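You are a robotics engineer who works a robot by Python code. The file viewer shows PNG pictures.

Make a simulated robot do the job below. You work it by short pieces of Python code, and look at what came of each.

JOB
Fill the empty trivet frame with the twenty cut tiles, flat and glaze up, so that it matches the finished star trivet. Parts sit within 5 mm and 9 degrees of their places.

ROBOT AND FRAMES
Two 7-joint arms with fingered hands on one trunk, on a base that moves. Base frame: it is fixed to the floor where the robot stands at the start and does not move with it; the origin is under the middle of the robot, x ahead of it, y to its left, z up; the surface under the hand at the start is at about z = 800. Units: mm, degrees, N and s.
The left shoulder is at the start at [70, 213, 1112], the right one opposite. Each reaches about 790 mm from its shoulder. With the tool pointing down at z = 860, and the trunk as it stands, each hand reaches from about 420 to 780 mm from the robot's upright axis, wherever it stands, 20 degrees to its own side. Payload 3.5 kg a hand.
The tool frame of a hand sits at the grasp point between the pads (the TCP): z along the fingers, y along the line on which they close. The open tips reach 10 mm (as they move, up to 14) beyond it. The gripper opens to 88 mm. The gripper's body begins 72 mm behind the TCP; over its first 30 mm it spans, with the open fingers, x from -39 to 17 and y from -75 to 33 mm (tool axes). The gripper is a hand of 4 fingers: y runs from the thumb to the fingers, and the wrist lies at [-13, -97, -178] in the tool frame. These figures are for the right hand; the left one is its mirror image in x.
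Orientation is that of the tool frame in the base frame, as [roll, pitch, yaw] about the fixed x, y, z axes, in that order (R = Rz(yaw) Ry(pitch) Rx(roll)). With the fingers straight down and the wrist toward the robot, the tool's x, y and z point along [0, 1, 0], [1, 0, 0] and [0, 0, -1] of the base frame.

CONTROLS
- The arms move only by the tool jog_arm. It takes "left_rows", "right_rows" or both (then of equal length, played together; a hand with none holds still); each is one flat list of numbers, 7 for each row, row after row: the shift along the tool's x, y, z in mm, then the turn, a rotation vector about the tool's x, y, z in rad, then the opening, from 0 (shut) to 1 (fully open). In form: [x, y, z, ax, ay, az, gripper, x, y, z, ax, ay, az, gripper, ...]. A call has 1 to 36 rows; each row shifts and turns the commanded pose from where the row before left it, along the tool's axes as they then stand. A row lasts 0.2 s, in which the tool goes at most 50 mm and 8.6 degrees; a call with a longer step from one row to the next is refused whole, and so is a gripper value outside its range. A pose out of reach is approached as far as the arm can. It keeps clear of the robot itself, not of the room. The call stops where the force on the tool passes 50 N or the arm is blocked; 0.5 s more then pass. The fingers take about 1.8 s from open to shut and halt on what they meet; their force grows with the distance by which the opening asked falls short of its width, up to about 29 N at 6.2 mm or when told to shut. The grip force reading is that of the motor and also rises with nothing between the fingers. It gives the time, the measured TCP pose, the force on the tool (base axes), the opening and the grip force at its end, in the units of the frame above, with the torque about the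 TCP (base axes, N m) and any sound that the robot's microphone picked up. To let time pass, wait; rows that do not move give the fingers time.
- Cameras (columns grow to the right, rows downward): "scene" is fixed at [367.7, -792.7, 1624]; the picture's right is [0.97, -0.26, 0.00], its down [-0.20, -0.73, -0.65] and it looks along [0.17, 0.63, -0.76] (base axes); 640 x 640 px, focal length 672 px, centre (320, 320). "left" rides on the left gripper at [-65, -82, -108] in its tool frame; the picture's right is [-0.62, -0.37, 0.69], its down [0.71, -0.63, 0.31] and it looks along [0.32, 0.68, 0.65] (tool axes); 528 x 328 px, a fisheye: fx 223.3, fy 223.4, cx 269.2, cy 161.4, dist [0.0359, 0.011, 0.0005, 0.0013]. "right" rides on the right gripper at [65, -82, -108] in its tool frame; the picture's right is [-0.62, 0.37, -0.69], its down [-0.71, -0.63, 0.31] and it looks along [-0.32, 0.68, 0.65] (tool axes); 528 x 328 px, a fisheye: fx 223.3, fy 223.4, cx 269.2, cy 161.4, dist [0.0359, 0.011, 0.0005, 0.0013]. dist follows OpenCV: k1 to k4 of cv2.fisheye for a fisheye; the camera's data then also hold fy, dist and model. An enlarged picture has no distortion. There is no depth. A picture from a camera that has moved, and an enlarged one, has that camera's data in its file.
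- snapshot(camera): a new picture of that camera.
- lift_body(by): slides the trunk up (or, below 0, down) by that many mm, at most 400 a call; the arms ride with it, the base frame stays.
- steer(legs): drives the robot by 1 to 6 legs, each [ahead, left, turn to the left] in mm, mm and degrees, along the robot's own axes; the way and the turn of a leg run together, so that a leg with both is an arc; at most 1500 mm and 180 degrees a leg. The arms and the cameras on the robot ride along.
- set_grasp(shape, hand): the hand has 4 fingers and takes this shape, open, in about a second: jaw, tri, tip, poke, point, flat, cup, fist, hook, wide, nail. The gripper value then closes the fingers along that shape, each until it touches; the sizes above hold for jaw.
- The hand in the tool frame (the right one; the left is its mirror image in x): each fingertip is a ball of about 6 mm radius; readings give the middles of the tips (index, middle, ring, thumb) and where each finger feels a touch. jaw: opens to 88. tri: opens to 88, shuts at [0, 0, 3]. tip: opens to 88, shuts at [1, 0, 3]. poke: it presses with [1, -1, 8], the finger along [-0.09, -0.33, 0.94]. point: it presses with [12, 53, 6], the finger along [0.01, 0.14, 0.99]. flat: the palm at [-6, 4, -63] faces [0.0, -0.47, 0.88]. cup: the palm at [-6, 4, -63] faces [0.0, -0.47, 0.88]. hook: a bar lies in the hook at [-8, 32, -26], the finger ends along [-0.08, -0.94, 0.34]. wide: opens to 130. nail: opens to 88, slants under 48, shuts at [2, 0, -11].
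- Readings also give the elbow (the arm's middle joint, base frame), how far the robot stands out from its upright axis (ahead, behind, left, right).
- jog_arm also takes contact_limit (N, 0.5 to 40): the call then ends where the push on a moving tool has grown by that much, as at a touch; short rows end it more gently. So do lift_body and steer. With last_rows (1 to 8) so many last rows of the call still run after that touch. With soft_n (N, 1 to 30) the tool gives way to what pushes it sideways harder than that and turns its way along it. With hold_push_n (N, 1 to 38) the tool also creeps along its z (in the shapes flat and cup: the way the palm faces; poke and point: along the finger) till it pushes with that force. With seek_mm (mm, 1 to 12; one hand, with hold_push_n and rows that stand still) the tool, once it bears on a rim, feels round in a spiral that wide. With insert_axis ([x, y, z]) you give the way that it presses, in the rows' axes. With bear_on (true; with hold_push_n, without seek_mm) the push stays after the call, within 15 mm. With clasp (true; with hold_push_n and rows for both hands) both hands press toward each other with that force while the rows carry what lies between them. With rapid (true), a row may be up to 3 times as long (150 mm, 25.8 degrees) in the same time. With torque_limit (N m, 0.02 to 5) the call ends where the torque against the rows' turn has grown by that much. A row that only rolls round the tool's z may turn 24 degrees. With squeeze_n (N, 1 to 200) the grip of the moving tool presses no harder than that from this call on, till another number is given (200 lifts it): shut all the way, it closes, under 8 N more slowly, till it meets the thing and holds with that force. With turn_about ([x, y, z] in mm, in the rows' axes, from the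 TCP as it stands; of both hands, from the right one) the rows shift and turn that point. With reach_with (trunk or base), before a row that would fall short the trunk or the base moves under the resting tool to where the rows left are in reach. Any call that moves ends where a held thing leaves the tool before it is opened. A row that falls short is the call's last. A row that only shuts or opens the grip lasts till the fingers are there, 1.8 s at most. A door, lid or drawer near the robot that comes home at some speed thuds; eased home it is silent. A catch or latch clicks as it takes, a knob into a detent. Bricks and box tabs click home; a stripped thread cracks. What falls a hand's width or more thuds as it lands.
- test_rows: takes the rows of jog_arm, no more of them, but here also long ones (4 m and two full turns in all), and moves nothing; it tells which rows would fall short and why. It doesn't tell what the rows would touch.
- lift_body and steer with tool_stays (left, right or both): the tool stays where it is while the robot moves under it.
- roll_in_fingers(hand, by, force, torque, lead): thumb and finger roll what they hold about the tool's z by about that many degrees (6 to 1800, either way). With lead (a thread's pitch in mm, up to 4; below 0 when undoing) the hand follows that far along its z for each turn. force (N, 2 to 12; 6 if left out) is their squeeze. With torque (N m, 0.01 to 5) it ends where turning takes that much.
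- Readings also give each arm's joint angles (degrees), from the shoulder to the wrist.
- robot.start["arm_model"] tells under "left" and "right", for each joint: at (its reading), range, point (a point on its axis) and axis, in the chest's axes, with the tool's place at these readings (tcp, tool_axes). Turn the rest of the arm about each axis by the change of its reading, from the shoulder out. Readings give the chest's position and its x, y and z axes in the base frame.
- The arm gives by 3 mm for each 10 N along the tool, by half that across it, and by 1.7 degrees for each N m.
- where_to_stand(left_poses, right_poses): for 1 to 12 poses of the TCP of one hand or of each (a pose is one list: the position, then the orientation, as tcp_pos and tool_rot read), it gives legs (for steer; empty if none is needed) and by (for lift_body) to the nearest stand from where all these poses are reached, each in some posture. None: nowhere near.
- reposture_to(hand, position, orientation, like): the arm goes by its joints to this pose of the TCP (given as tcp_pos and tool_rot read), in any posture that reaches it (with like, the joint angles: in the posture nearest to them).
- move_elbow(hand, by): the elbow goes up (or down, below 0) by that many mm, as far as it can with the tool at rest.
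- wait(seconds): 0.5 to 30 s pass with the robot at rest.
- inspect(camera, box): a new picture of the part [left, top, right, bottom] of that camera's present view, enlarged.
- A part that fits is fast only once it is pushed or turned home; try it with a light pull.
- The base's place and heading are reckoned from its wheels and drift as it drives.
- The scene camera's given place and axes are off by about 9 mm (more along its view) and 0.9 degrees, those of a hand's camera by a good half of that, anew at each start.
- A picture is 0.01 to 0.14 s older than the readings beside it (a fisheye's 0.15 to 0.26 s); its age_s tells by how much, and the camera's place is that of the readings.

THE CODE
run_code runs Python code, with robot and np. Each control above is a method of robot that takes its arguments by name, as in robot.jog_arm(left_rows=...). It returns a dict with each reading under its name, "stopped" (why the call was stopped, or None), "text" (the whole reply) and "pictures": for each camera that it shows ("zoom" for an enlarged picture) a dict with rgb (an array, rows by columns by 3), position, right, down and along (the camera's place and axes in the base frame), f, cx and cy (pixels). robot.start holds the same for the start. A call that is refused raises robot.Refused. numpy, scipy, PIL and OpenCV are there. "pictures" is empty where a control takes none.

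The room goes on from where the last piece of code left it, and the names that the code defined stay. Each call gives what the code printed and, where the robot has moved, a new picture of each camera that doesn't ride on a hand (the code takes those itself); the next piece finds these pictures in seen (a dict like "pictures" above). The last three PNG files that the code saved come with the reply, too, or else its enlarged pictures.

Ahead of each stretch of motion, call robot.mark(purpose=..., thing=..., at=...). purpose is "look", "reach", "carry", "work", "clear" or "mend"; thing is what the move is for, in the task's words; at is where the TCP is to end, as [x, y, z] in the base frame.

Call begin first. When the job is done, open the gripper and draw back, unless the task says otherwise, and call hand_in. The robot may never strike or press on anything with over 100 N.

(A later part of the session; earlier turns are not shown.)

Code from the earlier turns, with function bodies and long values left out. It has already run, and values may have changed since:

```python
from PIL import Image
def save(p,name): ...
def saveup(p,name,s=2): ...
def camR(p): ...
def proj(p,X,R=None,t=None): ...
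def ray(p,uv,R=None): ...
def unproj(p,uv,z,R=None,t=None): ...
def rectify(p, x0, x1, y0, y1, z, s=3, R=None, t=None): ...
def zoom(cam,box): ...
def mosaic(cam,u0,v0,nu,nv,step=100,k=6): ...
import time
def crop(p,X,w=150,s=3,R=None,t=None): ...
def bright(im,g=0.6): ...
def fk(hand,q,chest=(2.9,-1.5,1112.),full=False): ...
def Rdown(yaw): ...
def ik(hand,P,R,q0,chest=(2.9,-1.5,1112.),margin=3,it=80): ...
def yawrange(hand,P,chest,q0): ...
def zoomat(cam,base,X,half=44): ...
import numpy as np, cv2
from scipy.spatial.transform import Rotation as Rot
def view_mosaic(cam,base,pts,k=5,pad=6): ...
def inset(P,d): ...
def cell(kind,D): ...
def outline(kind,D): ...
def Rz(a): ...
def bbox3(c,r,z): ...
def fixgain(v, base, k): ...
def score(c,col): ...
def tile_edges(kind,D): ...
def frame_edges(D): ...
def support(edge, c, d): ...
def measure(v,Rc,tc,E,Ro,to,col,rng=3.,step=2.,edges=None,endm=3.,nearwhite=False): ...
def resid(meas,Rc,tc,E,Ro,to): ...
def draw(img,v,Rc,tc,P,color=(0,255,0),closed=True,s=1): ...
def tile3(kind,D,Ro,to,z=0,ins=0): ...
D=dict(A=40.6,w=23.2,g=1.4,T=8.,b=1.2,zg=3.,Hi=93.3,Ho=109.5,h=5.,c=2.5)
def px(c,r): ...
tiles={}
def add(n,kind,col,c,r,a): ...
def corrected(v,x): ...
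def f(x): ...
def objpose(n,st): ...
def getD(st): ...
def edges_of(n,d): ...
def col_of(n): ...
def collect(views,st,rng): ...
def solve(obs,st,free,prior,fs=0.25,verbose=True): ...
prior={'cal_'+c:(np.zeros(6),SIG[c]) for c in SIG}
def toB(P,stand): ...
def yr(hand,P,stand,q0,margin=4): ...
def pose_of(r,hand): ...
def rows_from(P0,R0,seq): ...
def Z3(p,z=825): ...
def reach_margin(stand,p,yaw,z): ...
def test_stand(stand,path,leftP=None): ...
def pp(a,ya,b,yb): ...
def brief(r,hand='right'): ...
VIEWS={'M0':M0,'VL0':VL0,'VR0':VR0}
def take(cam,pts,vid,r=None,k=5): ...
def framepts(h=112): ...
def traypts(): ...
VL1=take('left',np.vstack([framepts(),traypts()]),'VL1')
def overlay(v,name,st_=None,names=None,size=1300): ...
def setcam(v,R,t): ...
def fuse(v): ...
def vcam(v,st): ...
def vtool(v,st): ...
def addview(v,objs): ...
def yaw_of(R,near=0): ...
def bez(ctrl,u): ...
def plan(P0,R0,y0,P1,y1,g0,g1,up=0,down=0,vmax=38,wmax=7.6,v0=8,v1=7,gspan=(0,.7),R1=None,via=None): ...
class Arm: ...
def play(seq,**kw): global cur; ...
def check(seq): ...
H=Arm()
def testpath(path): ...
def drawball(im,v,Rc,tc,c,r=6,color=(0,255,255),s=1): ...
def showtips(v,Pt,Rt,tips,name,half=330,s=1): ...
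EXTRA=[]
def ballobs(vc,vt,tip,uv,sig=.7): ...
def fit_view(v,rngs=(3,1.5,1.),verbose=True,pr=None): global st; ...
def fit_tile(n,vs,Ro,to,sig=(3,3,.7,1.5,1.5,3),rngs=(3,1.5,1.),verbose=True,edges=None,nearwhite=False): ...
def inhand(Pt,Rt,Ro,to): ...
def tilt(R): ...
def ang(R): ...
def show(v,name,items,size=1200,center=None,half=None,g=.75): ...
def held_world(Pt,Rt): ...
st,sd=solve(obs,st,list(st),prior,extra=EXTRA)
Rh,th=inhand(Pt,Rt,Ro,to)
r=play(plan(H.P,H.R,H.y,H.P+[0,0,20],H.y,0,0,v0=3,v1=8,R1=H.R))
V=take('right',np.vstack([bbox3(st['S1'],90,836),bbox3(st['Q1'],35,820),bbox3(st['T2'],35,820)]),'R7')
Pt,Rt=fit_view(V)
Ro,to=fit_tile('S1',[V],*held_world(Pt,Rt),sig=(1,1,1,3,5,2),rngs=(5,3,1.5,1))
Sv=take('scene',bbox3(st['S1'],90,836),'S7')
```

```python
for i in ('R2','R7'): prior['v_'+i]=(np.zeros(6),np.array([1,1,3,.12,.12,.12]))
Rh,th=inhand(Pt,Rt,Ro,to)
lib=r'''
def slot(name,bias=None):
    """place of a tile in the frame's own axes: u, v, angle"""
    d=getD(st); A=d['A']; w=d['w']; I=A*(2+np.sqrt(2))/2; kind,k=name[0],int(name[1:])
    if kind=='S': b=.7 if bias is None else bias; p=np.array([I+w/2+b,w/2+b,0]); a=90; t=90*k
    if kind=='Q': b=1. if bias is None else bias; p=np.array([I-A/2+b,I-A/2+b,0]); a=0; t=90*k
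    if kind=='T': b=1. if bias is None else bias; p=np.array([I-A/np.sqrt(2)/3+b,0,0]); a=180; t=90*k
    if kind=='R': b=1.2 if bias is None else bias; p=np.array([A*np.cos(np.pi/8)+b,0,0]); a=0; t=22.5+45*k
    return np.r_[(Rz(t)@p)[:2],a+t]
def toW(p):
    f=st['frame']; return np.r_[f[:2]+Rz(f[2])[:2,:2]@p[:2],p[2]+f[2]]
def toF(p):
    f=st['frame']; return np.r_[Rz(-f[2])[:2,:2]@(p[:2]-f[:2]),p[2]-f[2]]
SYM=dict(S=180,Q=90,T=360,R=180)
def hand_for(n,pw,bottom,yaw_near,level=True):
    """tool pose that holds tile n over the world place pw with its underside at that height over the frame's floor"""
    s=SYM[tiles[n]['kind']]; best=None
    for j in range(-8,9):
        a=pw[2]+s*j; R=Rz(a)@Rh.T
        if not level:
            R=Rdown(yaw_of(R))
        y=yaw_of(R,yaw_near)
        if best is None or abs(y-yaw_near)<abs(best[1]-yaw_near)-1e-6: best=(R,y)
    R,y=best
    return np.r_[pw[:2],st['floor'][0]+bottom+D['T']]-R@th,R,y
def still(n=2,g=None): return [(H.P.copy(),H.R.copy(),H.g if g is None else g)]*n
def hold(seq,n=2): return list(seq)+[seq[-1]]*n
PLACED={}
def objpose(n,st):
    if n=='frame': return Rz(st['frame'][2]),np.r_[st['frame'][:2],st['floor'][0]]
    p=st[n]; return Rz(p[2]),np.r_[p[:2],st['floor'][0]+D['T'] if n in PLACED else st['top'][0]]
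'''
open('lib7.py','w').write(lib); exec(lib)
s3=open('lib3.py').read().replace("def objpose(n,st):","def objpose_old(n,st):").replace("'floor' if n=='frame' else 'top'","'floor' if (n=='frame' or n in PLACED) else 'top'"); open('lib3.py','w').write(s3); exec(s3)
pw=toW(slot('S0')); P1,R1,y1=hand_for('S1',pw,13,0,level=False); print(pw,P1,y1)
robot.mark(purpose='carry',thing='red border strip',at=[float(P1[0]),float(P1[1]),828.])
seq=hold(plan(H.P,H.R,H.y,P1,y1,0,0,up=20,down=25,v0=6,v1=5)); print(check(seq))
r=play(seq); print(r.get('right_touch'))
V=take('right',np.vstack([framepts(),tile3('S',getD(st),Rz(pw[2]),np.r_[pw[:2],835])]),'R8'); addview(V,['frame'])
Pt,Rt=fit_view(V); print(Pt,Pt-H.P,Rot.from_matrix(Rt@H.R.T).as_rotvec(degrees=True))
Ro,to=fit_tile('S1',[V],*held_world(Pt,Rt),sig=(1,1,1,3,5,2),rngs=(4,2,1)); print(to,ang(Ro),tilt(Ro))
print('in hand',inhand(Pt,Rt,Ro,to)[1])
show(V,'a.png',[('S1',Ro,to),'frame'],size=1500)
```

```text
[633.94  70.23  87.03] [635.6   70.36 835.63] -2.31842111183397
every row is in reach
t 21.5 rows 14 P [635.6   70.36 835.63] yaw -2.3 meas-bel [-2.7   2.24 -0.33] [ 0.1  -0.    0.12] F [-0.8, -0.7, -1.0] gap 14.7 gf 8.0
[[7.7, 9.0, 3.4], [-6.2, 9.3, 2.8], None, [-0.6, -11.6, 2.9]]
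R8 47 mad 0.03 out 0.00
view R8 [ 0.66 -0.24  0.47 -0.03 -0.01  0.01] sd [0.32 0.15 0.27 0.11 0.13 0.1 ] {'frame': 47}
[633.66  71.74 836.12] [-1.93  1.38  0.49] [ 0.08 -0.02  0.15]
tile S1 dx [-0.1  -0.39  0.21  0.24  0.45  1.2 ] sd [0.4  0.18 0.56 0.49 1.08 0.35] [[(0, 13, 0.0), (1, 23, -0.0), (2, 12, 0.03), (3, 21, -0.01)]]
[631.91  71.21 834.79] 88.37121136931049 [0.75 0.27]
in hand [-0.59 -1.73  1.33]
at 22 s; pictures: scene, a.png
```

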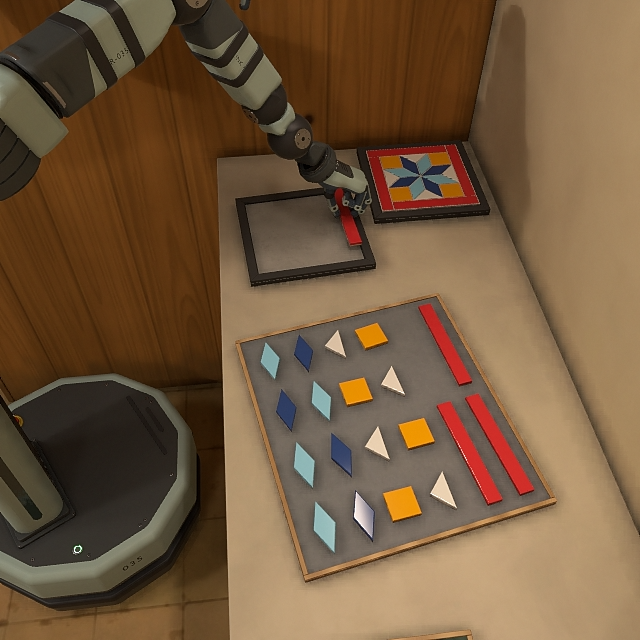

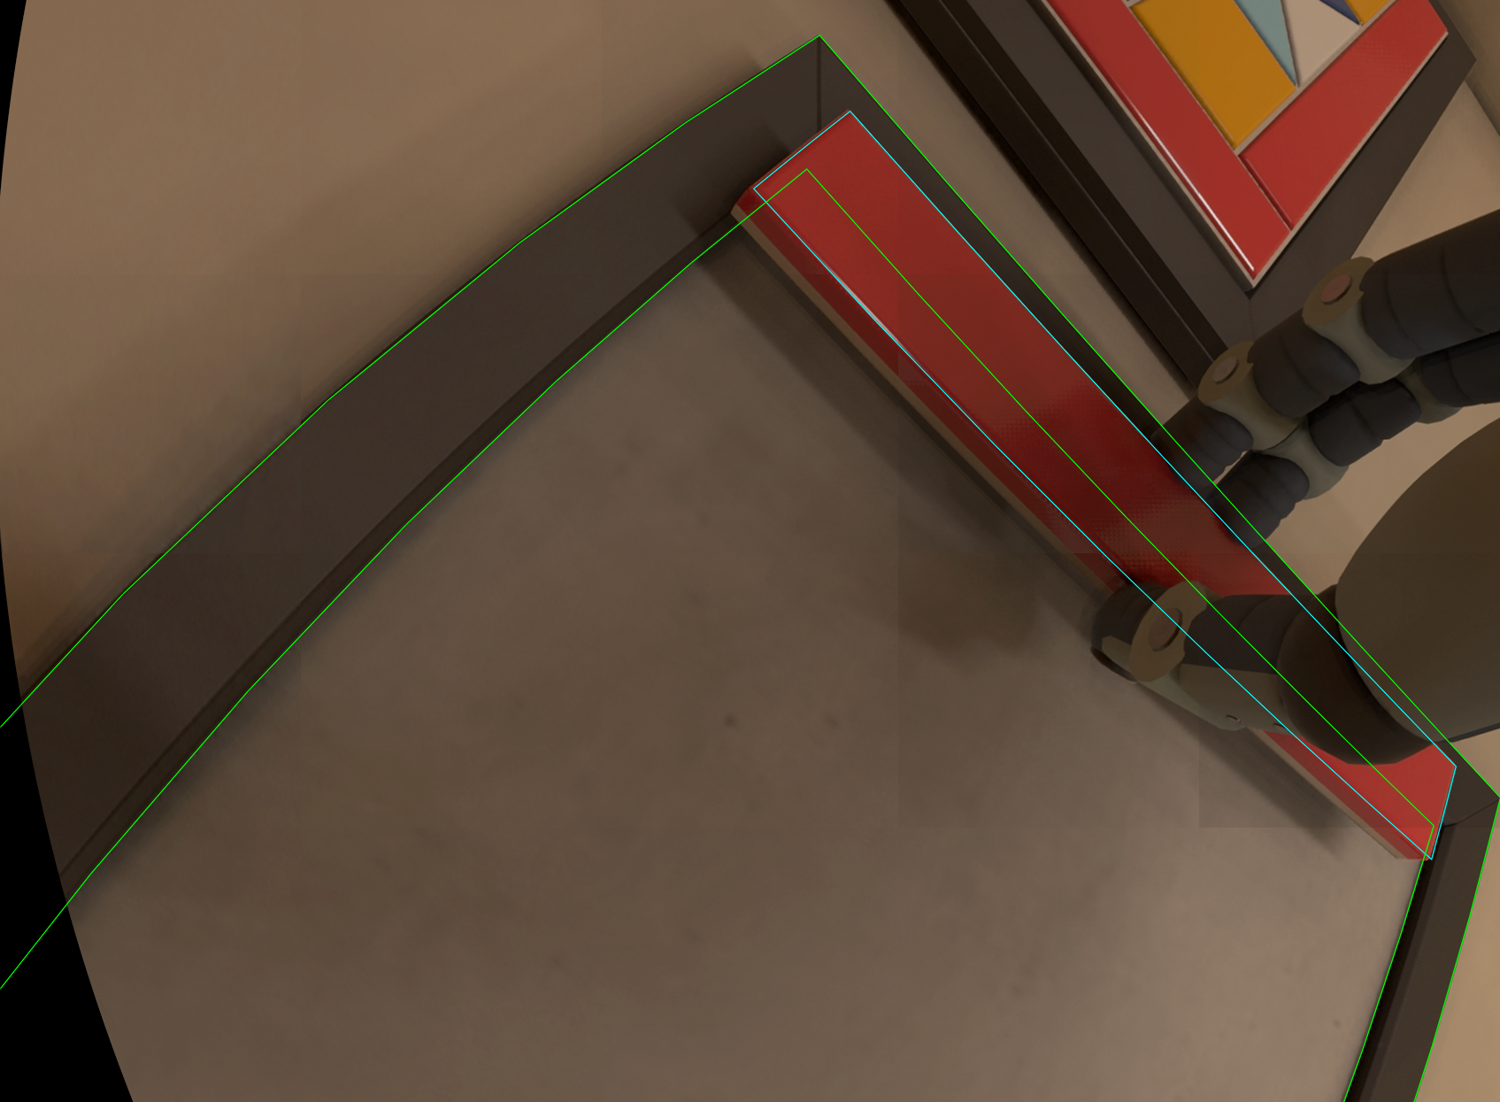

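```python
s2=open('lib2.py').read().replace("int(min(L/step,30))","int(min(L/step,70))").replace("frame=.12)","frame=.06)"); open('lib2.py','w').write(s2); exec(s2)
Pt,Rt=fit_view(V); print(Pt,[(i,len(d)) for i,d,_ in V['obs'][0][2]])
Sv=take('scene',framepts(),'S8'); Sv['objs']=['frame']
def take_left(vid):
    base=robot.snapshot(camera='left')['pictures']['left']
    v=view_mosaic('left',base,framepts(),5); v['id']=vid; v['base']=base
    setcam(v,camR(VL1),VL1['position']); v['pivot'],v['Rtool']=VL1['pivot'],VL1['Rtool']; v['objs']=['frame']+list(PLACED)
    st['v_'+vid]=st.get('v_'+LASTL[0]).copy(); prior['v_'+vid]=(np.zeros(6),np.array([3,3,3,.3,.3,.3])); VIEWS[vid]=v
    fit_view(v,pr=np.array([3,3,3,.3,.3,.3])); LASTL[0]=vid
    return v
LASTL=['VL1']
Lv=take_left('L8')
for vs in ([V],[Sv],[V,Sv],[V,Sv,Lv]):
    R2,t2=fit_tile('S1',vs,Ro,to,sig=(1,1,1,3,5,2),rngs=(2,1)); print('  ->',toF(np.r_[t2[:2],ang(R2)])-slot('S0'),t2[2]-st['floor'][0]-8,tilt(R2))
show(Sv,'a.png',[('S1',R2,t2),'frame']); show(Lv,'b.png',[('S1',R2,t2),'frame'])
```

```text
R8 152 mad 0.06 out 0.01
view R8 [ 0.86 -0.32  0.26 -0.1  -0.02 -0.04] sd [0.23 0.1  0.18 0.09 0.12 0.07] {'frame': 152}
[633.86  71.66 835.9 ] [(0, 3), (1, 44), (3, 5), (4, 37), (5, 42), (7, 21)]
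L8 232 mad 0.12 out 0.03
view L8 [-0.04  0.86 -1.25 -0.11 -0.03 -0.01] sd [1.38 0.94 0.54 0.15 0.22 0.04] {'frame': 232}
tile S1 dx [-0.07 -0.17  0.18  0.25  0.31  0.17] sd [0.34 0.16 0.49 0.41 0.83 0.3 ] [[(0, 13, 0.02), (1, 53, -0.0), (2, 12, 0.01), (3, 49, 0.01)]]
  -> [-2.14  0.71  1.51] 13.874652097763601 [1.   0.59]
tile S1 dx [1.76 0.03 0.45 1.01 8.8  0.45] sd [0.3  0.96 0.92 1.   1.11 0.41] [[(1, 34, 0.06), (2, 13, 0.04), (3, 43, 0.07)]]
  -> [-0.32  1.    1.62] 14.145063542840376 [1.74 9.08]
tile S1 dx [ 1.34  0.12 -1.53 -0.9  -3.38 -0.27] sd [0.16 0.11 0.27 0.21 0.82 0.16] [[(0, 13, -0.04), (1, 53, -0.11), (2, 12, -0.32), (3, 49, 0.12)], [(1, 35, 0.81), (2, 13, -0.01), (3, 42, -0.05)]]
  -> [-0.75  1.07  1.09] 12.168419389134215 [-0.15 -3.1 ]
tile S1 dx [ 1.62  0.32 -2.03 -1.05 -4.13 -0.43] sd [0.09 0.09 0.15 0.14 0.74 0.08] [[(0, 13, 0.08), (1, 53, -0.07), (2, 10, -0.63), (3, 50, 0.1)], [(1, 35, 0.72), (2, 13, 0.08), (3, 41, -0.0)], [(0, 13, -1.02), (1, 28, 0.14), (2, 9, 0.12), (3, 30, -0.01)]]
  -> [-0.48  1.29  0.94] 11.66417330666593 [-0.32 -3.86]
at 22 s; pictures: a.png, b.png
```

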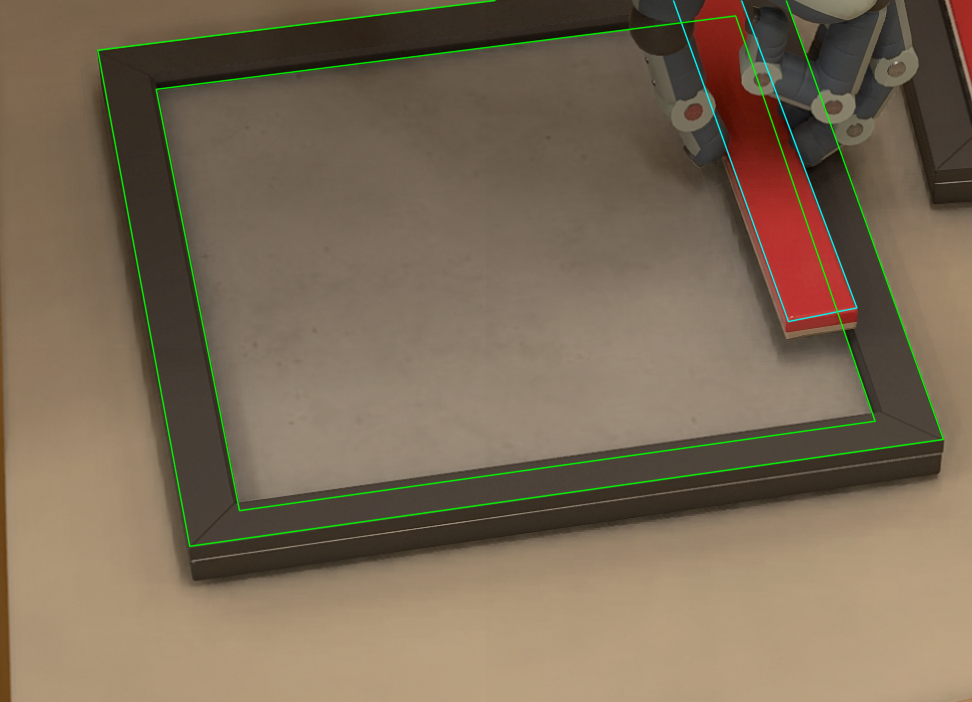

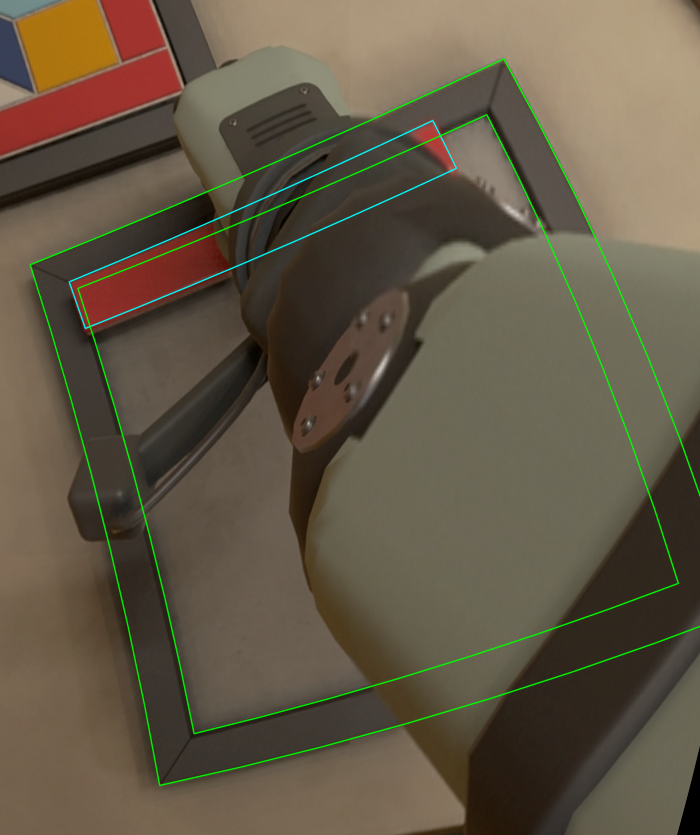

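```python
def dbg(v,items,center,half,s,name,g=.7):
    Rc,tc=vcam(v,st); d=getD(st)
    u,w=proj(v,center,Rc,tc).astype(int); u0,w0=max(u-half,0),max(w-half,0)
    im=cv2.resize(bright(v['rgb'][w0:w+half,u0:u+half],g),None,fx=s,fy=s,interpolation=cv2.INTER_CUBIC)
    vv=dict(v); vv['cx']=v['cx']-u0; vv['cy']=v['cy']-w0
    for it in items:
        n,Ro,to=(it,)+tuple(objpose(it,st)) if isinstance(it,str) else it[:3]
        E=edges_of(n,d); c=Ro.T@(tc-to)
        for p0,p1,nn,prof,mode in E:
            e=(p1-p0)/np.linalg.norm(p1-p0); m=np.cross(e,p0-c); m*=np.sign(m@nn)
            pts=prof[:,:1]*nn+prof[:,1:]*np.array([0,0,1.]); q=pts[np.argmax(pts@m)]
            draw(im,vv,Rc,tc,np.linspace(p0+q,p1+q,6)@Ro.T+to,(0,255,255),False,s)
        for i,dd,_ in measure(v,Rc,tc,E,Ro,to,col_of(n),2.,step=1.5):
            for p in proj(vv,dd,np.eye(3),np.zeros(3))*s: cv2.circle(im,(int(p[0]),int(p[1])),2,(255,255,0),-1)
    Image.fromarray(im).save(name)
R1_,t1_=fit_tile('S1',[V],Ro,to,sig=(1,1,1,3,5,2),rngs=(2,1))
dbg(Sv,[('S1',R1_,t1_),'frame'],t1_+[5,-55,0],170,3.5,'a.png')
dbg(V,[('S1',R1_,t1_),'frame'],t1_+[0,65,-5],400,1.5,'b.png',.5)
dbg(Lv,[('S1',R1_,t1_),'frame'],t1_+[0,60,-5],130,4,'c.png',.5)
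```

```text
tile S1 dx [-0.07 -0.17  0.18  0.25  0.31  0.17] sd [0.34 0.16 0.49 0.41 0.83 0.3 ] [[(0, 13, 0.02), (1, 53, -0.0), (2, 12, 0.01), (3, 49, 0.01)]]
at 22 s; pictures: a.png, b.png, c.png
```

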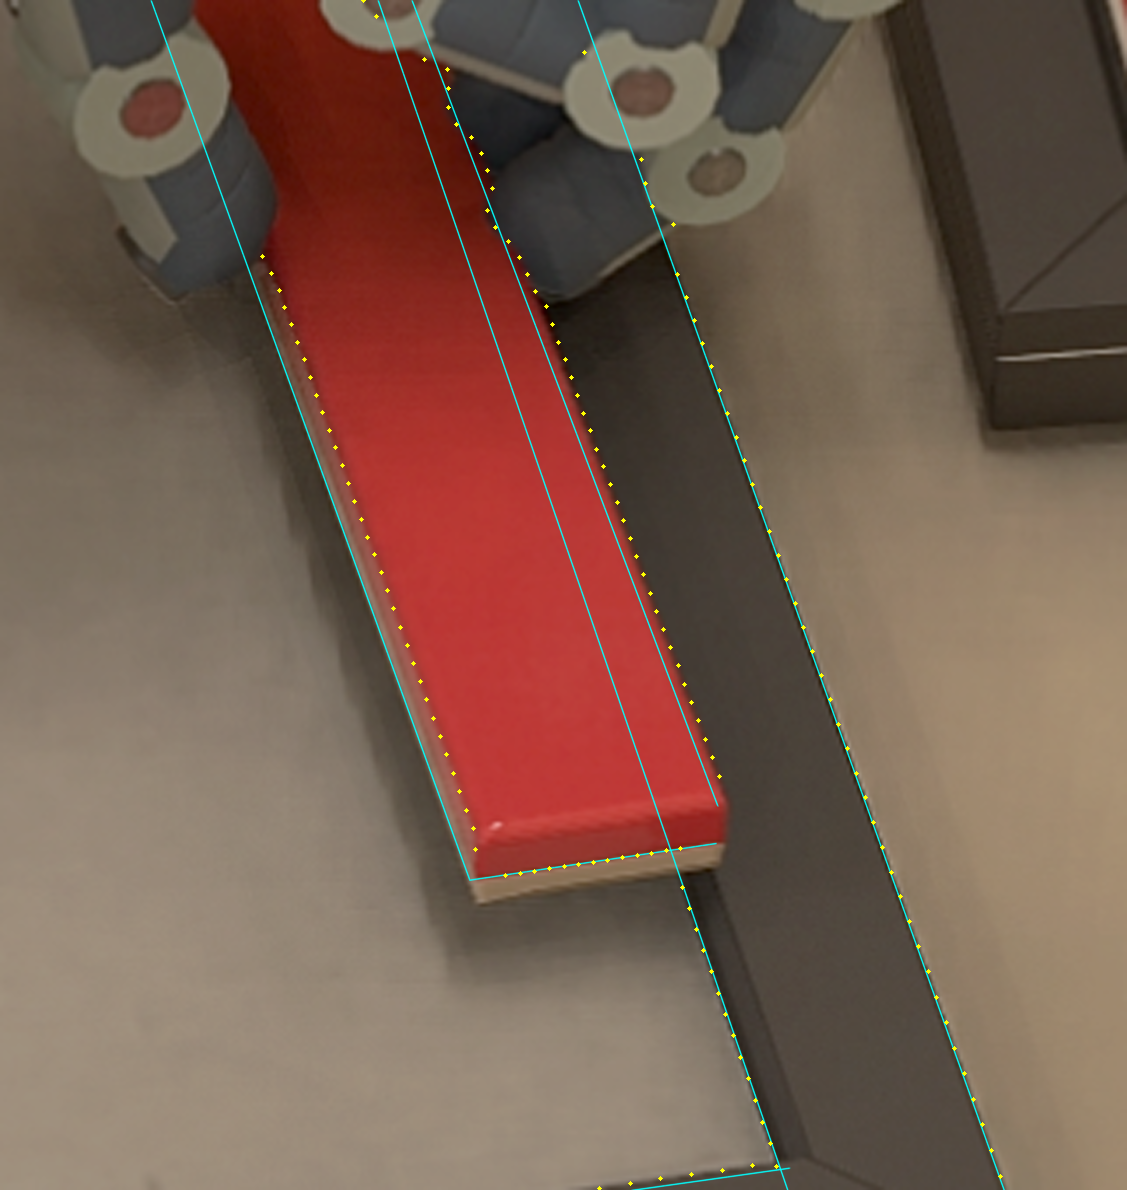

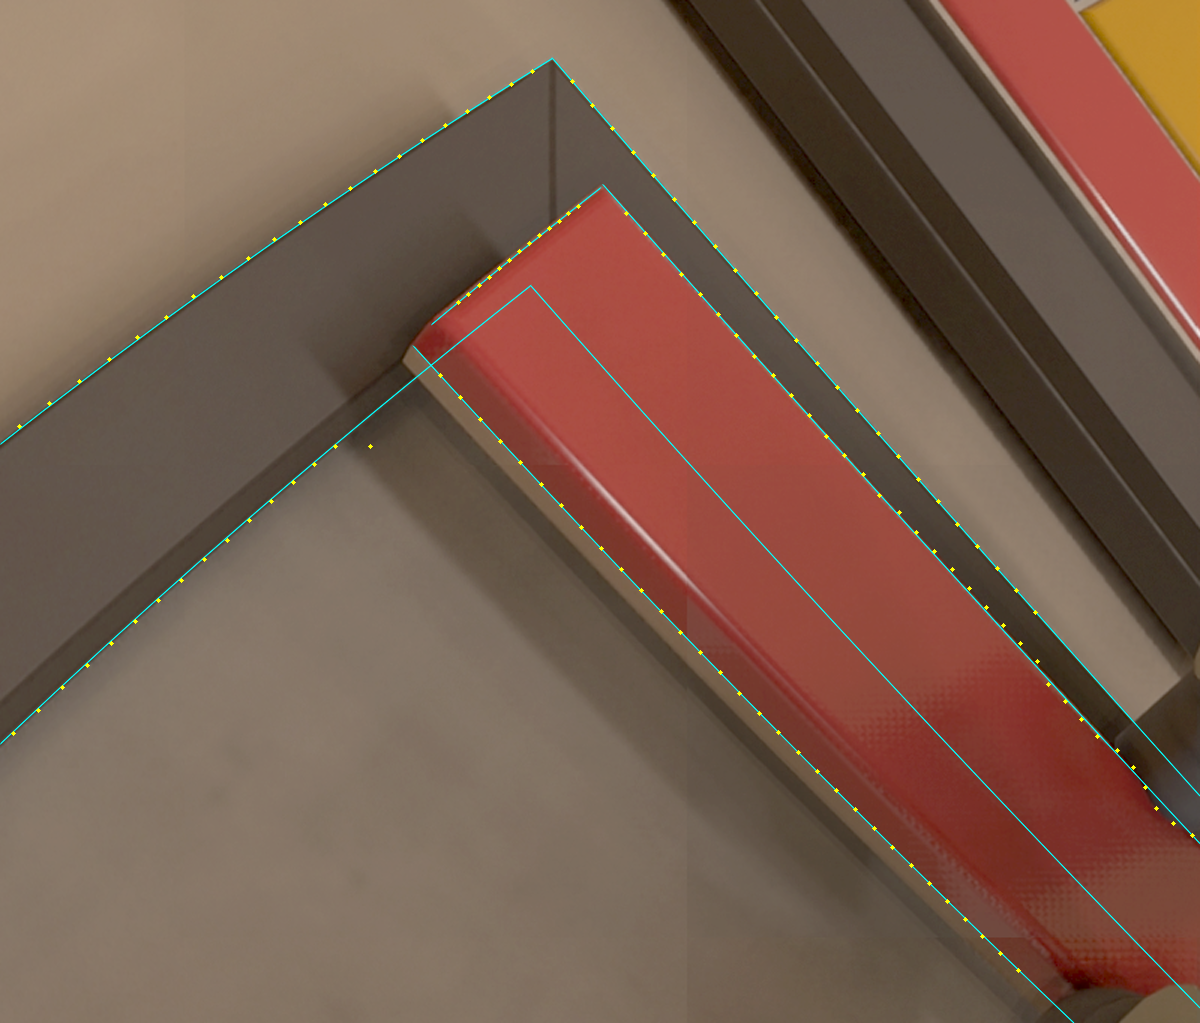

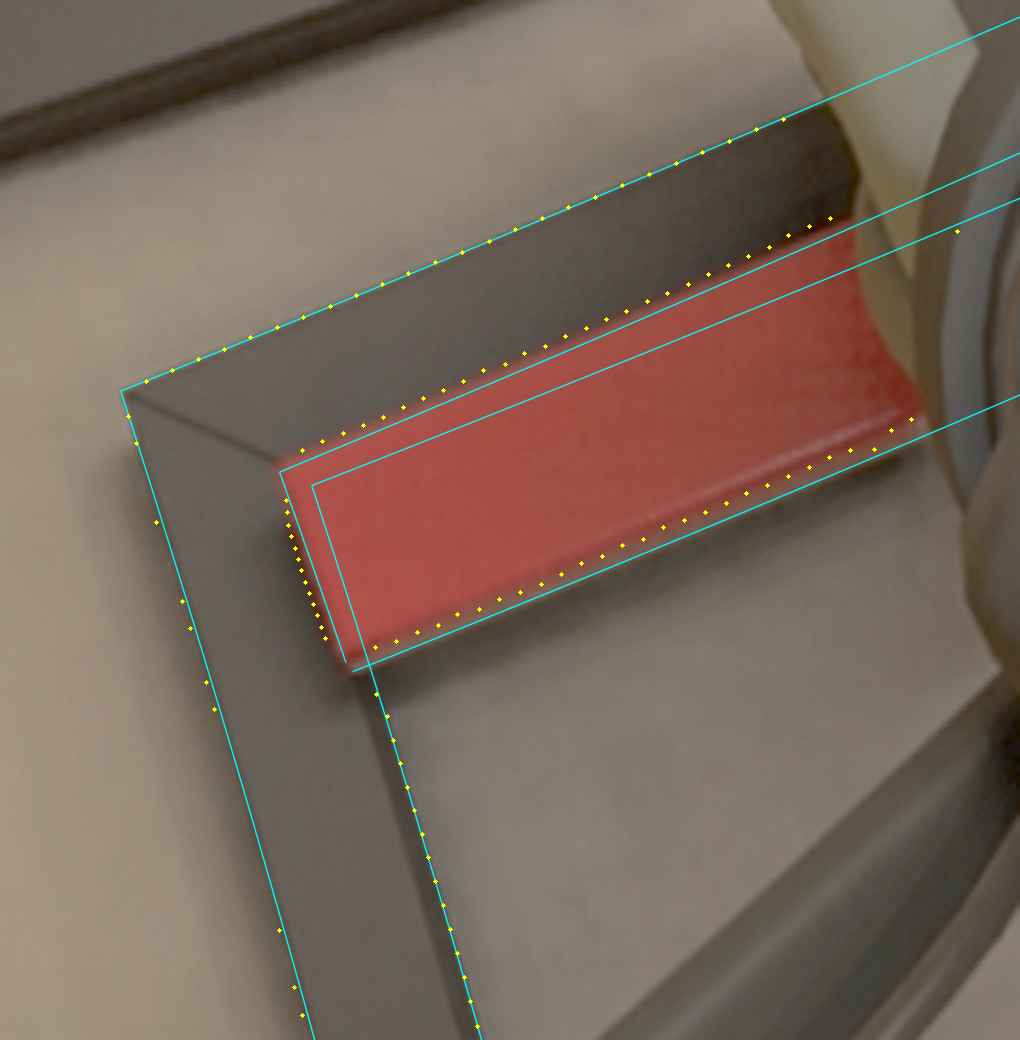

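```python
s2=open('lib2.py').read()
old="""        if ok.sum()<2: continue
        Xm=(q+ts[:,None]*e+(ss[jj]+0.1*sub)[:,None]*m)[ok]"""
new="""        pos=ss[jj]+0.1*sub
        # finer: half-way point of the colour change, in linear light
        mmpx=np.linalg.norm(q+e*L/2-c)/v['f']; hw=int(np.clip(round(2.2*mmpx/0.1),4,9))
        for a in np.nonzero(ok)[0]:
            seg=(C[a,jj[a]-hw:jj[a]+hw+1]/255.)**GAM; dv=seg[0]-seg[-1]; nn=dv@dv
            if nn<1e-5: ok[a]=False; continue
            al=(seg-seg[-1])@dv/nn; gr=-np.diff(al); gr=np.clip(gr,0,None)**2
            pos[a]=ss[jj[a]-hw]+0.1*((gr*(np.arange(2*hw)+.5)).sum()/gr.sum())
        if ok.sum()<2: continue
        Xm=(q+ts[:,None]*e+pos[:,None]*m)[ok]"""
assert old in s2; s2=s2.replace(old,new)
old=s2[s2.index("    prof=np.array([[0,D['zg']-T]"):s2.index("    E=[]\n    for i in range(len(P))")]
s2=s2.replace(old,"""    bx=D['bx']; a=np.radians([0,22,45,68,90])
    prof=np.vstack([[-D['gi'],D['zg']-T],np.c_[-bx*(1-np.cos(a)),-b*(1-np.sin(a))]])  # z from the top face
""")
s2+="\nGAM=1.0\n"
open('lib2.py','w').write(s2); exec(s2)
lib=r'''
def objpose(n,st):
    if n=='frame': return Rz(st['frame'][2]),np.r_[st['frame'][:2],st['floor'][0]]
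    p=st[n]
    if len(p)==6: return Rot.from_rotvec([p[3],p[4],0],degrees=True).as_matrix()@Rz(p[5]),p[:3]
    return Rz(p[2]),np.r_[p[:2],st['floor'][0]+D['T'] if n in PLACED else st['top'][0]]
def add6(name,n,Ro,to):
    tiles[name]=dict(kind=tiles[n]['kind'],col=tiles[n]['col']); st[name]=np.r_[to,tilt(Ro),ang(Ro)]
    prior[name]=(st[name].copy(),np.array([3,3,3,2,2,3.]))
'''
open('lib8.py','w').write(lib); exec(lib)
d=getD(st); D.update(d); D.update(bx=2.,gi=0.,b=1.2)
DK=['A','w','g','b','zg','Hi','Ho','h','bx','gi','c']; st['dims']=np.array([D[k] for k in DK])
prior['dims']=(st['dims'].copy(),np.array([1,1,.5,.6,1,1,1,1,.8,.3,.7]))
add6('h8','S1',R1_,t1_)
for v in (V,Sv,Lv): v['objs']=['frame','h8']
Lv['objs']=['h8','frame']
VIEWS['S7']['objs']=['Q1','T2','Q2','S3']
names=['M0','VL0','VR0','VL1','VR1','R2','R3','R4','R5','R6','R7','R8','S8','L8']
views=[VIEWS[i] for i in names]
t=time.time()
for rng in (2,1.2):
    obs=collect(views,st,rng); st,sd=solve(obs,st,list(st),prior,extra=EXTRA,verbose=rng<2)
print(time.time()-t)
for k in st:
    if k not in tiles or k in('h8',): print(k,st[k],sd[k])
print(DK)
def report(obs,ids=None):
    d=getD(st)
    for v,n,m in obs:
        if ids and v['id'] not in ids: continue
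        Rc,tc=vcam(v,st); rs=resid(m,Rc,tc,edges_of(n,d),*objpose(n,st))
        print(v['id'],n,[(i,'n' if ne else 'f',len(a),round(float(np.median(a)),2)) for (i,_,ne),a in zip(m,rs)])
report([o for o in obs if o[1] in('frame','h8','S3','Q1')])
```

```text
M0 2118 mad 0.05 out 0.01
VL0 1532 mad 0.05 out 0.04
VR0 1746 mad 0.06 out 0.00
VL1 475 mad 0.06 out 0.04
VR1 1820 mad 0.05 out 0.01
R2 452 mad 0.03 out 0.01
R3 211 mad 0.02 out 0.00
R4 353 mad 0.03 out 0.01
R5 332 mad 0.02 out 0.01
R6 211 mad 0.02 out 0.00
R7 221 mad 0.02 out 0.00
R8 276 mad 0.05 out 0.02
S8 395 mad 0.04 out 0.11
L8 313 mad 0.11 out 0.04
63.33040690422058
frame [552.59  61.94  -2.81] [0.68 0.54 0.09]
top [816.6] [0.64]
floor [812.53] [0.63]
dims [ 39.96  22.     1.18   1.05   2.62  90.91 106.97   4.83   1.91   0.25   1.11] [0.05 0.04 0.05 0.26 0.19 0.11 0.13 0.1  0.52 0.04 0.16]
cal_scene [-2.59  5.2  -7.81 -0.92 -0.31 -0.68] [1.16 0.74 1.22 0.03 0.06 0.07]
cal_left [  0.77  -1.89 -10.46  -0.04  -0.07  -0.44] [0.91 0.9  0.9  0.09 0.08 0.1 ]
cal_right [-3.91  2.29  3.86  0.2  -0.46 -0.11] [0.41 0.4  0.66 0.07 0.06 0.07]
v_VL0 [-0.18 -0.13  0.65 -0.02 -0.02  0.  ] [0.53 0.53 0.45 0.07 0.08 0.07]
v_VR0 [ 0.18  0.15 -0.28  0.04 -0.06 -0.01] [0.53 0.52 0.35 0.05 0.05 0.07]
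v_VL1 [ 0.14  0.1  -0.55  0.01  0.02  0.01] [0.53 0.52 0.45 0.07 0.08 0.07]
v_VR1 [-0.12  0.34  0.55 -0.01 -0.04 -0.02] [0.36 0.37 0.39 0.05 0.05 0.04]
odo [0.04 0.23 0.29] [0.78 0.84 0.07]
v_R2 [ 0.69 -0.58 -1.32  0.02 -0.02  0.05] [0.25 0.25 0.26 0.07 0.08 0.05]
v_R3 [ 0.53  0.13  0.3   0.01 -0.01  0.02] [0.25 0.25 0.27 0.07 0.07 0.06]
v_R4 [-0.66  0.24  0.84 -0.04  0.04  0.01] [0.25 0.25 0.26 0.07 0.07 0.05]
v_R5 [-0.41 -0.13 -0.51  0.02  0.03 -0.02] [0.25 0.25 0.27 0.06 0.07 0.05]
v_R6 [-0.1  -0.09 -0.62  0.01  0.01 -0.02] [0.25 0.25 0.27 0.07 0.07 0.06]
v_R7 [ 0.82  0.39 -4.14  0.02 -0.   -0.04] [0.25 0.25 0.27 0.09 0.08 0.06]
v_R8 [ 0.13 -0.5  -0.06 -0.03  0.05  0.05] [0.47 0.39 0.31 0.07 0.08 0.06]
v_L8 [-0.85 -0.13 -0.8   0.02 -0.12  0.02] [1.35 1.01 0.64 0.15 0.21 0.08]
h8 [632.2   71.02 833.3    0.3   -0.44  88.37] [0.69 0.54 0.69 0.21 0.77 0.16]
['A', 'w', 'g', 'b', 'zg', 'Hi', 'Ho', 'h', 'bx', 'gi', 'c']
M0 Q1 [(0, 'f', 19, 0.02), (1, 'f', 19, 0.06), (2, 'n', 18, -0.17), (3, 'n', 19, -0.05)]
M0 S3 [(0, 'f', 10, -0.05), (1, 'n', 70, -0.04), (2, 'n', 10, -0.06), (3, 'f', 70, -0.06)]
M0 frame [(0, 'n', 70, -0.0), (1, 'n', 70, -0.02), (2, 'f', 70, -0.02), (3, 'f', 70, -0.05), (4, 'f', 70, 0.03), (5, 'f', 70, -0.03)]
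VL0 Q1 [(0, 'f', 19, -0.01), (1, 'n', 19, 0.11), (2, 'n', 19, 0.22), (3, 'f', 19, -0.01)]
VL0 S3 [(0, 'n', 10, 0.09), (1, 'n', 70, 0.04), (2, 'f', 10, 0.05), (3, 'f', 70, 0.08)]
VL0 frame [(0, 'n', 56, 0.01), (1, 'n', 53, 0.03), (2, 'n', 60, -0.04), (3, 'f', 70, -0.02), (4, 'f', 54, -0.02), (5, 'f', 47, 0.03), (6, 'f', 14, -1.31)]
VR0 Q1 [(0, 'f', 19, -0.18), (1, 'f', 19, 0.06), (2, 'n', 19, 0.13), (3, 'n', 15, 0.63)]
VR0 S3 [(0, 'f', 10, 0.1), (1, 'n', 70, 0.06), (2, 'n', 10, 0.29), (3, 'f', 70, 0.07)]
VR0 frame [(2, 'f', 22, 0.32), (3, 'f', 70, 0.02), (4, 'f', 4, 0.05)]
VL1 frame [(0, 'n', 70, 0.05), (1, 'n', 70, -0.05), (2, 'n', 70, 0.04), (3, 'n', 70, 0.01), (4, 'f', 70, -0.02), (5, 'f', 7, -0.59), (6, 'f', 63, -0.1), (7, 'f', 55, 0.06)]
VR1 Q1 [(0, 'f', 19, -0.01), (1, 'f', 19, -0.1), (2, 'n', 19, -0.0), (3, 'n', 19, -0.07)]
VR1 S3 [(0, 'f', 10, -0.12), (1, 'n', 70, 0.01), (2, 'f', 10, 0.11), (3, 'f', 70, -0.03)]
VR1 frame [(0, 'n', 39, 0.07), (2, 'f', 67, 0.03), (3, 'f', 70, 0.06), (4, 'f', 70, -0.01), (5, 'f', 70, -0.01)]
R2 S3 [(0, 'f', 10, 0.0), (1, 'n', 61, -0.01), (3, 'f', 54, 0.01)]
R2 Q1 [(0, 'f', 19, -0.05), (1, 'n', 19, 0.01), (2, 'n', 19, -0.05), (3, 'f', 19, 0.02)]
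R3 S3 [(0, 'f', 10, 0.04), (1, 'n', 37, -0.01), (3, 'f', 40, -0.0)]
R3 Q1 [(0, 'f', 19, -0.05), (1, 'n', 19, -0.01), (2, 'n', 19, -0.06), (3, 'f', 19, 0.06)]
R4 S3 [(0, 'f', 10, -0.0), (1, 'n', 39, -0.01), (3, 'f', 42, -0.01)]
R4 Q1 [(0, 'f', 19, -0.05), (1, 'n', 19, 0.02), (2, 'n', 19, -0.05), (3, 'f', 19, 0.05)]
R5 S3 [(0, 'f', 10, 0.03), (1, 'n', 39, -0.01), (3, 'f', 39, -0.0)]
R5 Q1 [(0, 'f', 19, -0.02), (1, 'f', 19, 0.03), (2, 'n', 19, -0.06), (3, 'f', 19, 0.07)]
R6 S3 [(0, 'f', 10, 0.03), (1, 'n', 39, 0.0), (3, 'f', 39, -0.02)]
R6 Q1 [(0, 'f', 19, -0.02), (1, 'f', 19, 0.01), (2, 'n', 19, -0.07), (3, 'f', 19, 0.03)]
R7 S3 [(0, 'f', 10, 0.03), (1, 'n', 41, -0.01), (3, 'f', 40, -0.01)]
R7 Q1 [(0, 'f', 19, -0.05), (1, 'f', 19, 0.02), (2, 'n', 19, -0.12), (3, 'f', 19, 0.03)]
R8 frame [(0, 'n', 4, -0.12), (1, 'n', 45, 0.04), (3, 'n', 3, -0.13), (4, 'f', 39, -0.05), (5, 'f', 42, 0.06), (7, 'f', 21, 0.05)]
R8 h8 [(0, 'f', 10, -0.04), (1, 'n', 53, -0.05), (2, 'f', 9, -0.23), (3, 'f', 50, -0.03)]
S8 frame [(0, 'n', 16, 0.0), (1, 'n', 59, -0.05), (2, 'f', 70, -0.02), (3, 'f', 70, -0.05), (4, 'f', 54, 0.02), (5, 'f', 34, 0.02)]
S8 h8 [(1, 'n', 35, 1.05), (2, 'n', 10, -0.08), (3, 'f', 47, 0.01)]
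L8 h8 [(0, 'f', 10, -0.26), (1, 'n', 28, 0.28), (2, 'f', 7, -0.08), (3, 'f', 30, 0.11)]
L8 frame [(0, 'n', 9, 0.24), (1, 'n', 51, -0.08), (2, 'n', 26, -0.1), (3, 'n', 19, 0.2), (4, 'f', 45, 0.03), (5, 'f', 33, -0.2), (6, 'f', 31, -0.05), (7, 'f', 24, 0.06)]
at 22 s; pictures: none, as the robot has not moved
```

```python
fix=dict(A=40.,w=22.,g=1.2,Hi=90.88,Ho=106.92)
mu=st['dims'].copy(); sg=np.array([1,1,.5,.3,.3,1,1,.15,.3,.1,.3])
for k_,v_ in fix.items(): mu[DK.index(k_)]=v_; sg[DK.index(k_)]=.02
prior['dims']=(mu,sg)
st,sd=solve(obs,st,list(st),prior,extra=EXTRA,verbose=False); D.update(getD(st)); print(st['dims'],st['frame'],st['floor'],st['top'],st['h8'])
s2=open('lib2.py').read()
old="        if near and (mode=='far'"; new="        if near and col!='frame' and v['cam']!='right' and -0.3<m[2]<-0.06: continue\n"+old
s2=s2.replace(old,new); open('lib2.py','w').write(s2); exec(s2)
Pt,Rt=vtool(V,st); Ro,to=objpose('h8',st); Rh,th=inhand(Pt,Rt,Ro,to); print(Pt,th,tilt(Ro))
H.P,H.R=Pt,Rt; H.y=yaw_of(Rt,H.y)
def hand_for(n,pw,bottom,yaw_near,level=False):
    s=SYM[tiles[n]['kind']]; cand=[]
    for j in range(-8,9):
        a=pw[2]+s*j; R=Rz(a)@Rh.T
        if not level:
            R=Rdown(yaw_of(R)); R=Rz((a-ang(R@Rh)+180)%360-180)@R
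        y=yaw_of(R,yaw_near); cand.append((abs(y-yaw_near),j,R,y))
    _,_,R,y=min(cand,key=lambda c:c[0])
    return np.r_[pw[:2],st['floor'][0]+bottom+D['T']]-R@th,R,y
pw=toW(slot('S0',.5)); P1,R1,y1=hand_for('S1',pw,5.8,0); print(P1,y1)
def glide(P1,R1,fr=((.7,.25),(1,.6),(1,.87),(1,1))):
    e=Rot.from_matrix(R1@H.R.T).as_rotvec()
    return [(np.r_[H.P[:2]+(P1[:2]-H.P[:2])*a,H.P[2]+(P1[2]-H.P[2])*b],Rot.from_rotvec(e*a).as_matrix()@H.R,H.g) for a,b in fr]
r=play(hold(glide(P1,R1)))
def look_place(n,vid,slotp,use_scene=True,statics=None,pts=None,zsig=.4):
    global Rh,th
    V=take('right',np.vstack([framepts(),bbox3(H.P,30,H.P[2])]) if pts is None else pts,'R'+vid); addview(V,['frame']+list(PLACED) if statics is None else statics)
    Pt,Rt=fit_view(V,rngs=(3.,1.5,.8)); print('hand',Pt,'vis-bel',Pt-H.P,Rot.from_matrix(Rt@H.R.T).as_rotvec(degrees=True))
    Ro,to=fit_tile(n,[V],*held_world(Pt,Rt),sig=(1.5,1.5,zsig,2,2,3),rngs=(3,1.5,.8))
    print(' hand cam: err',err(n,Ro,to,slotp),'bottom %.2f'%(to[2]-8-st['floor'][0]),'tilt',tilt(Ro))
    Sv=None
    if use_scene:
        Sv=take('scene',bbox3(to,85 if tiles[n]['kind']=='S' else 40,to[2]),'S'+vid)
        R2,t2=fit_tile(n,[V,Sv],*held_world(Pt,Rt),sig=(1.5,1.5,zsig*2,2,2,3),rngs=(3,1.5,.8))
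        print(' both: err',err(n,R2,t2,slotp),'bottom %.2f'%(t2[2]-8-st['floor'][0]),'tilt',tilt(R2)); Ro,to=R2,t2
    Rh,th=inhand(Pt,Rt,Ro,to); print(' in hand',th,'turn %.2f'%(ang(Ro)-yaw_of(Rt)))
    H.P,H.R=Pt,Rt; H.y=yaw_of(Rt,H.y)
    return V,Sv,Ro,to
def err(n,Ro,to,slotp):
    e=toF(np.r_[to[:2],ang(Ro)])-slotp; s=SYM[tiles[n]['kind']]; e[2]=(e[2]+s/2)%s-s/2; return e
V,Sv,Ro,to=look_place('S1','9',slot('S0',.5))
show(V,'a.png',[('S1',Ro,to),'frame'],size=1300)
```

```text
[ 39.98  22.     1.2    1.04   2.61  90.88 106.92   4.84   1.89   0.25   1.12] [552.58  61.86  -2.81] [812.59] [816.59] [632.19  70.94 833.33   0.27  -0.47  88.36]
[633.13  71.39 835.6 ] [-0.49 -0.92  2.27] [ 0.27 -0.47]
[633.76  69.88 828.65] -3.2934645515652554
t 22.8 rows 6 P [633.76  69.88 828.65] yaw -3.3 meas-bel [ 0.64 -0.88 -0.75] [ 0.1  -0.01 -0.01] F [-0.4, -0.5, -0.8] gap 14.7 gf 7.9
R9 162 mad 0.02 out 0.00
view R9 [-0.02  0.49  0.69  0.04 -0.01  0.01] sd [0.22 0.09 0.16 0.09 0.12 0.06] {'frame': 162}
hand [635.23  68.73 829.04] vis-bel [ 1.48 -1.15  0.39] [ 0.08 -0.08 -0.02]
tile S1 dx [-0.12 -0.    0.11 -0.06 -0.14 -0.08] sd [0.22 0.14 0.31 0.31 0.66 0.22] [[(0, 13, -0.01), (1, 53, -0.0), (2, 13, -0.01), (3, 48, -0.02)]]
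 hand cam: err [ 1.41 -1.08 -0.09] bottom 6.29 tilt [ 0.2  -0.73]
tile S1 dx [-0.47 -0.58  0.54  0.65  0.66  0.35] sd [0.14 0.13 0.22 0.19 0.56 0.14] [[(0, 13, -0.43), (1, 53, 0.02), (2, 13, -0.08), (3, 48, -0.0)], [(2, 13, -0.17), (3, 43, 0.05)]]
 both: err [ 1.09 -1.67  0.33] bottom 6.72 tilt [0.91 0.08]
 in hand [-1.09 -1.36  1.73] turn 90.83
at 23 s; pictures: scene, a.png
```

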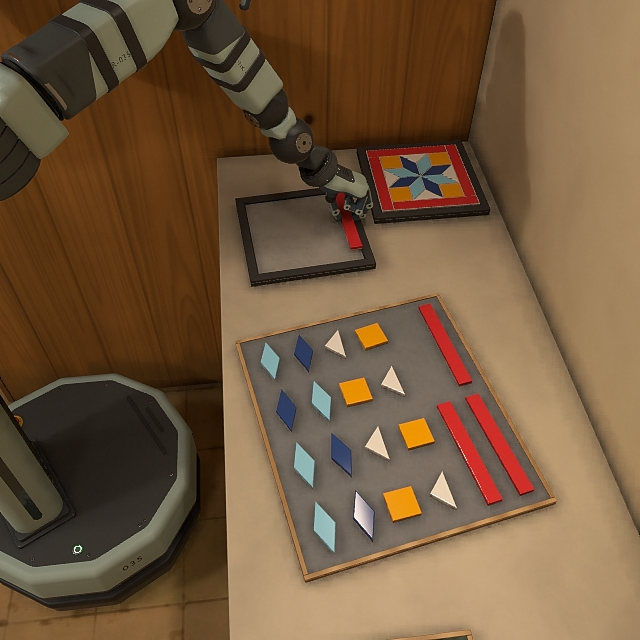

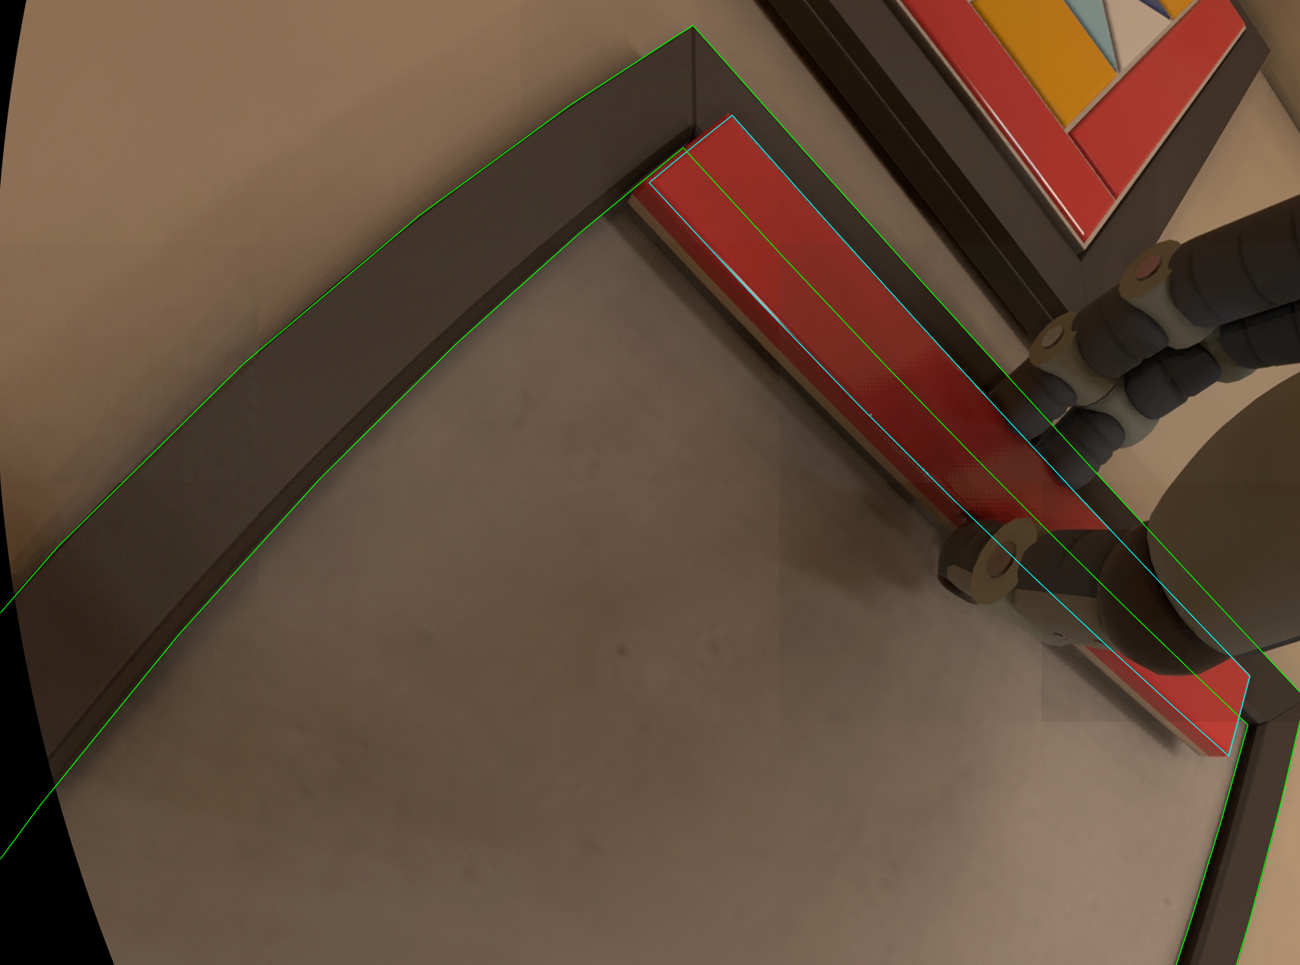

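```python
Ro,to=fit_tile('S1',[V],*held_world(H.P,H.R),sig=(1.5,1.5,.4,2,2,3),rngs=(1.5,.8)); Rh,th=inhand(H.P,H.R,Ro,to)
P1,R1,y1=hand_for('S1',pw,5.7,0); print(P1-H.P,y1-H.y)
r=play(hold(glide(P1,R1,((.6,.6),(1,1))),3))
V,Sv,Ro,to=look_place('S1','10',slot('S0',.5))
dbg(Sv,[('S1',Ro,to),'frame'],to+[5,-55,0],170,3,'a.png')
```

```text
tile S1 dx [ 0.08  0.48 -0.04 -0.35 -0.28 -0.19] sd [0.23 0.14 0.31 0.3  0.65 0.22] [[(0, 13, -0.01), (1, 53, -0.0), (2, 13, -0.0), (3, 49, -0.0)]]
[-1.09  1.24 -0.99] -0.1415917700821825
t 23.9 rows 5 P [634.15  69.97 828.05] yaw -3.5 meas-bel [-0.45 -0.07  0.05] [0.11 0.09 0.15] F [0.3, -0.2, -1.5] gap 14.7 gf 7.8
R10 157 mad 0.01 out 0.00
view R10 [-0.24 -0.09 -0.15  0.   -0.02  0.03] sd [0.23 0.09 0.17 0.09 0.12 0.07] {'frame': 157}
hand [633.76  69.64 828.26] vis-bel [-0.38 -0.33  0.21] [ 0.1  -0.01  0.16]
tile S1 dx [ 0.02  0.24 -0.05  0.01 -0.09 -0.74] sd [0.23 0.14 0.31 0.31 0.64 0.22] [[(0, 13, -0.02), (1, 53, -0.0), (2, 13, 0.0), (3, 49, -0.01)]]
 hand cam: err [-0.36 -0.1  -0.59] bottom 5.86 tilt [ 0.59 -0.24]
tile S1 dx [ 0.13  0.4  -0.23 -0.3  -0.2  -1.02] sd [0.14 0.09 0.21 0.19 0.55 0.14] [[(0, 13, 0.07), (1, 53, -0.0), (2, 13, 0.1), (3, 49, -0.03)], [(2, 13, 0.03), (3, 42, 0.06)]]
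 both: err [-0.25  0.06 -0.86] bottom 5.67 tilt [ 0.27 -0.35]
 in hand [-0.2 -1.2  2. ] turn 89.62
at 24 s; pictures: scene, a.png
```

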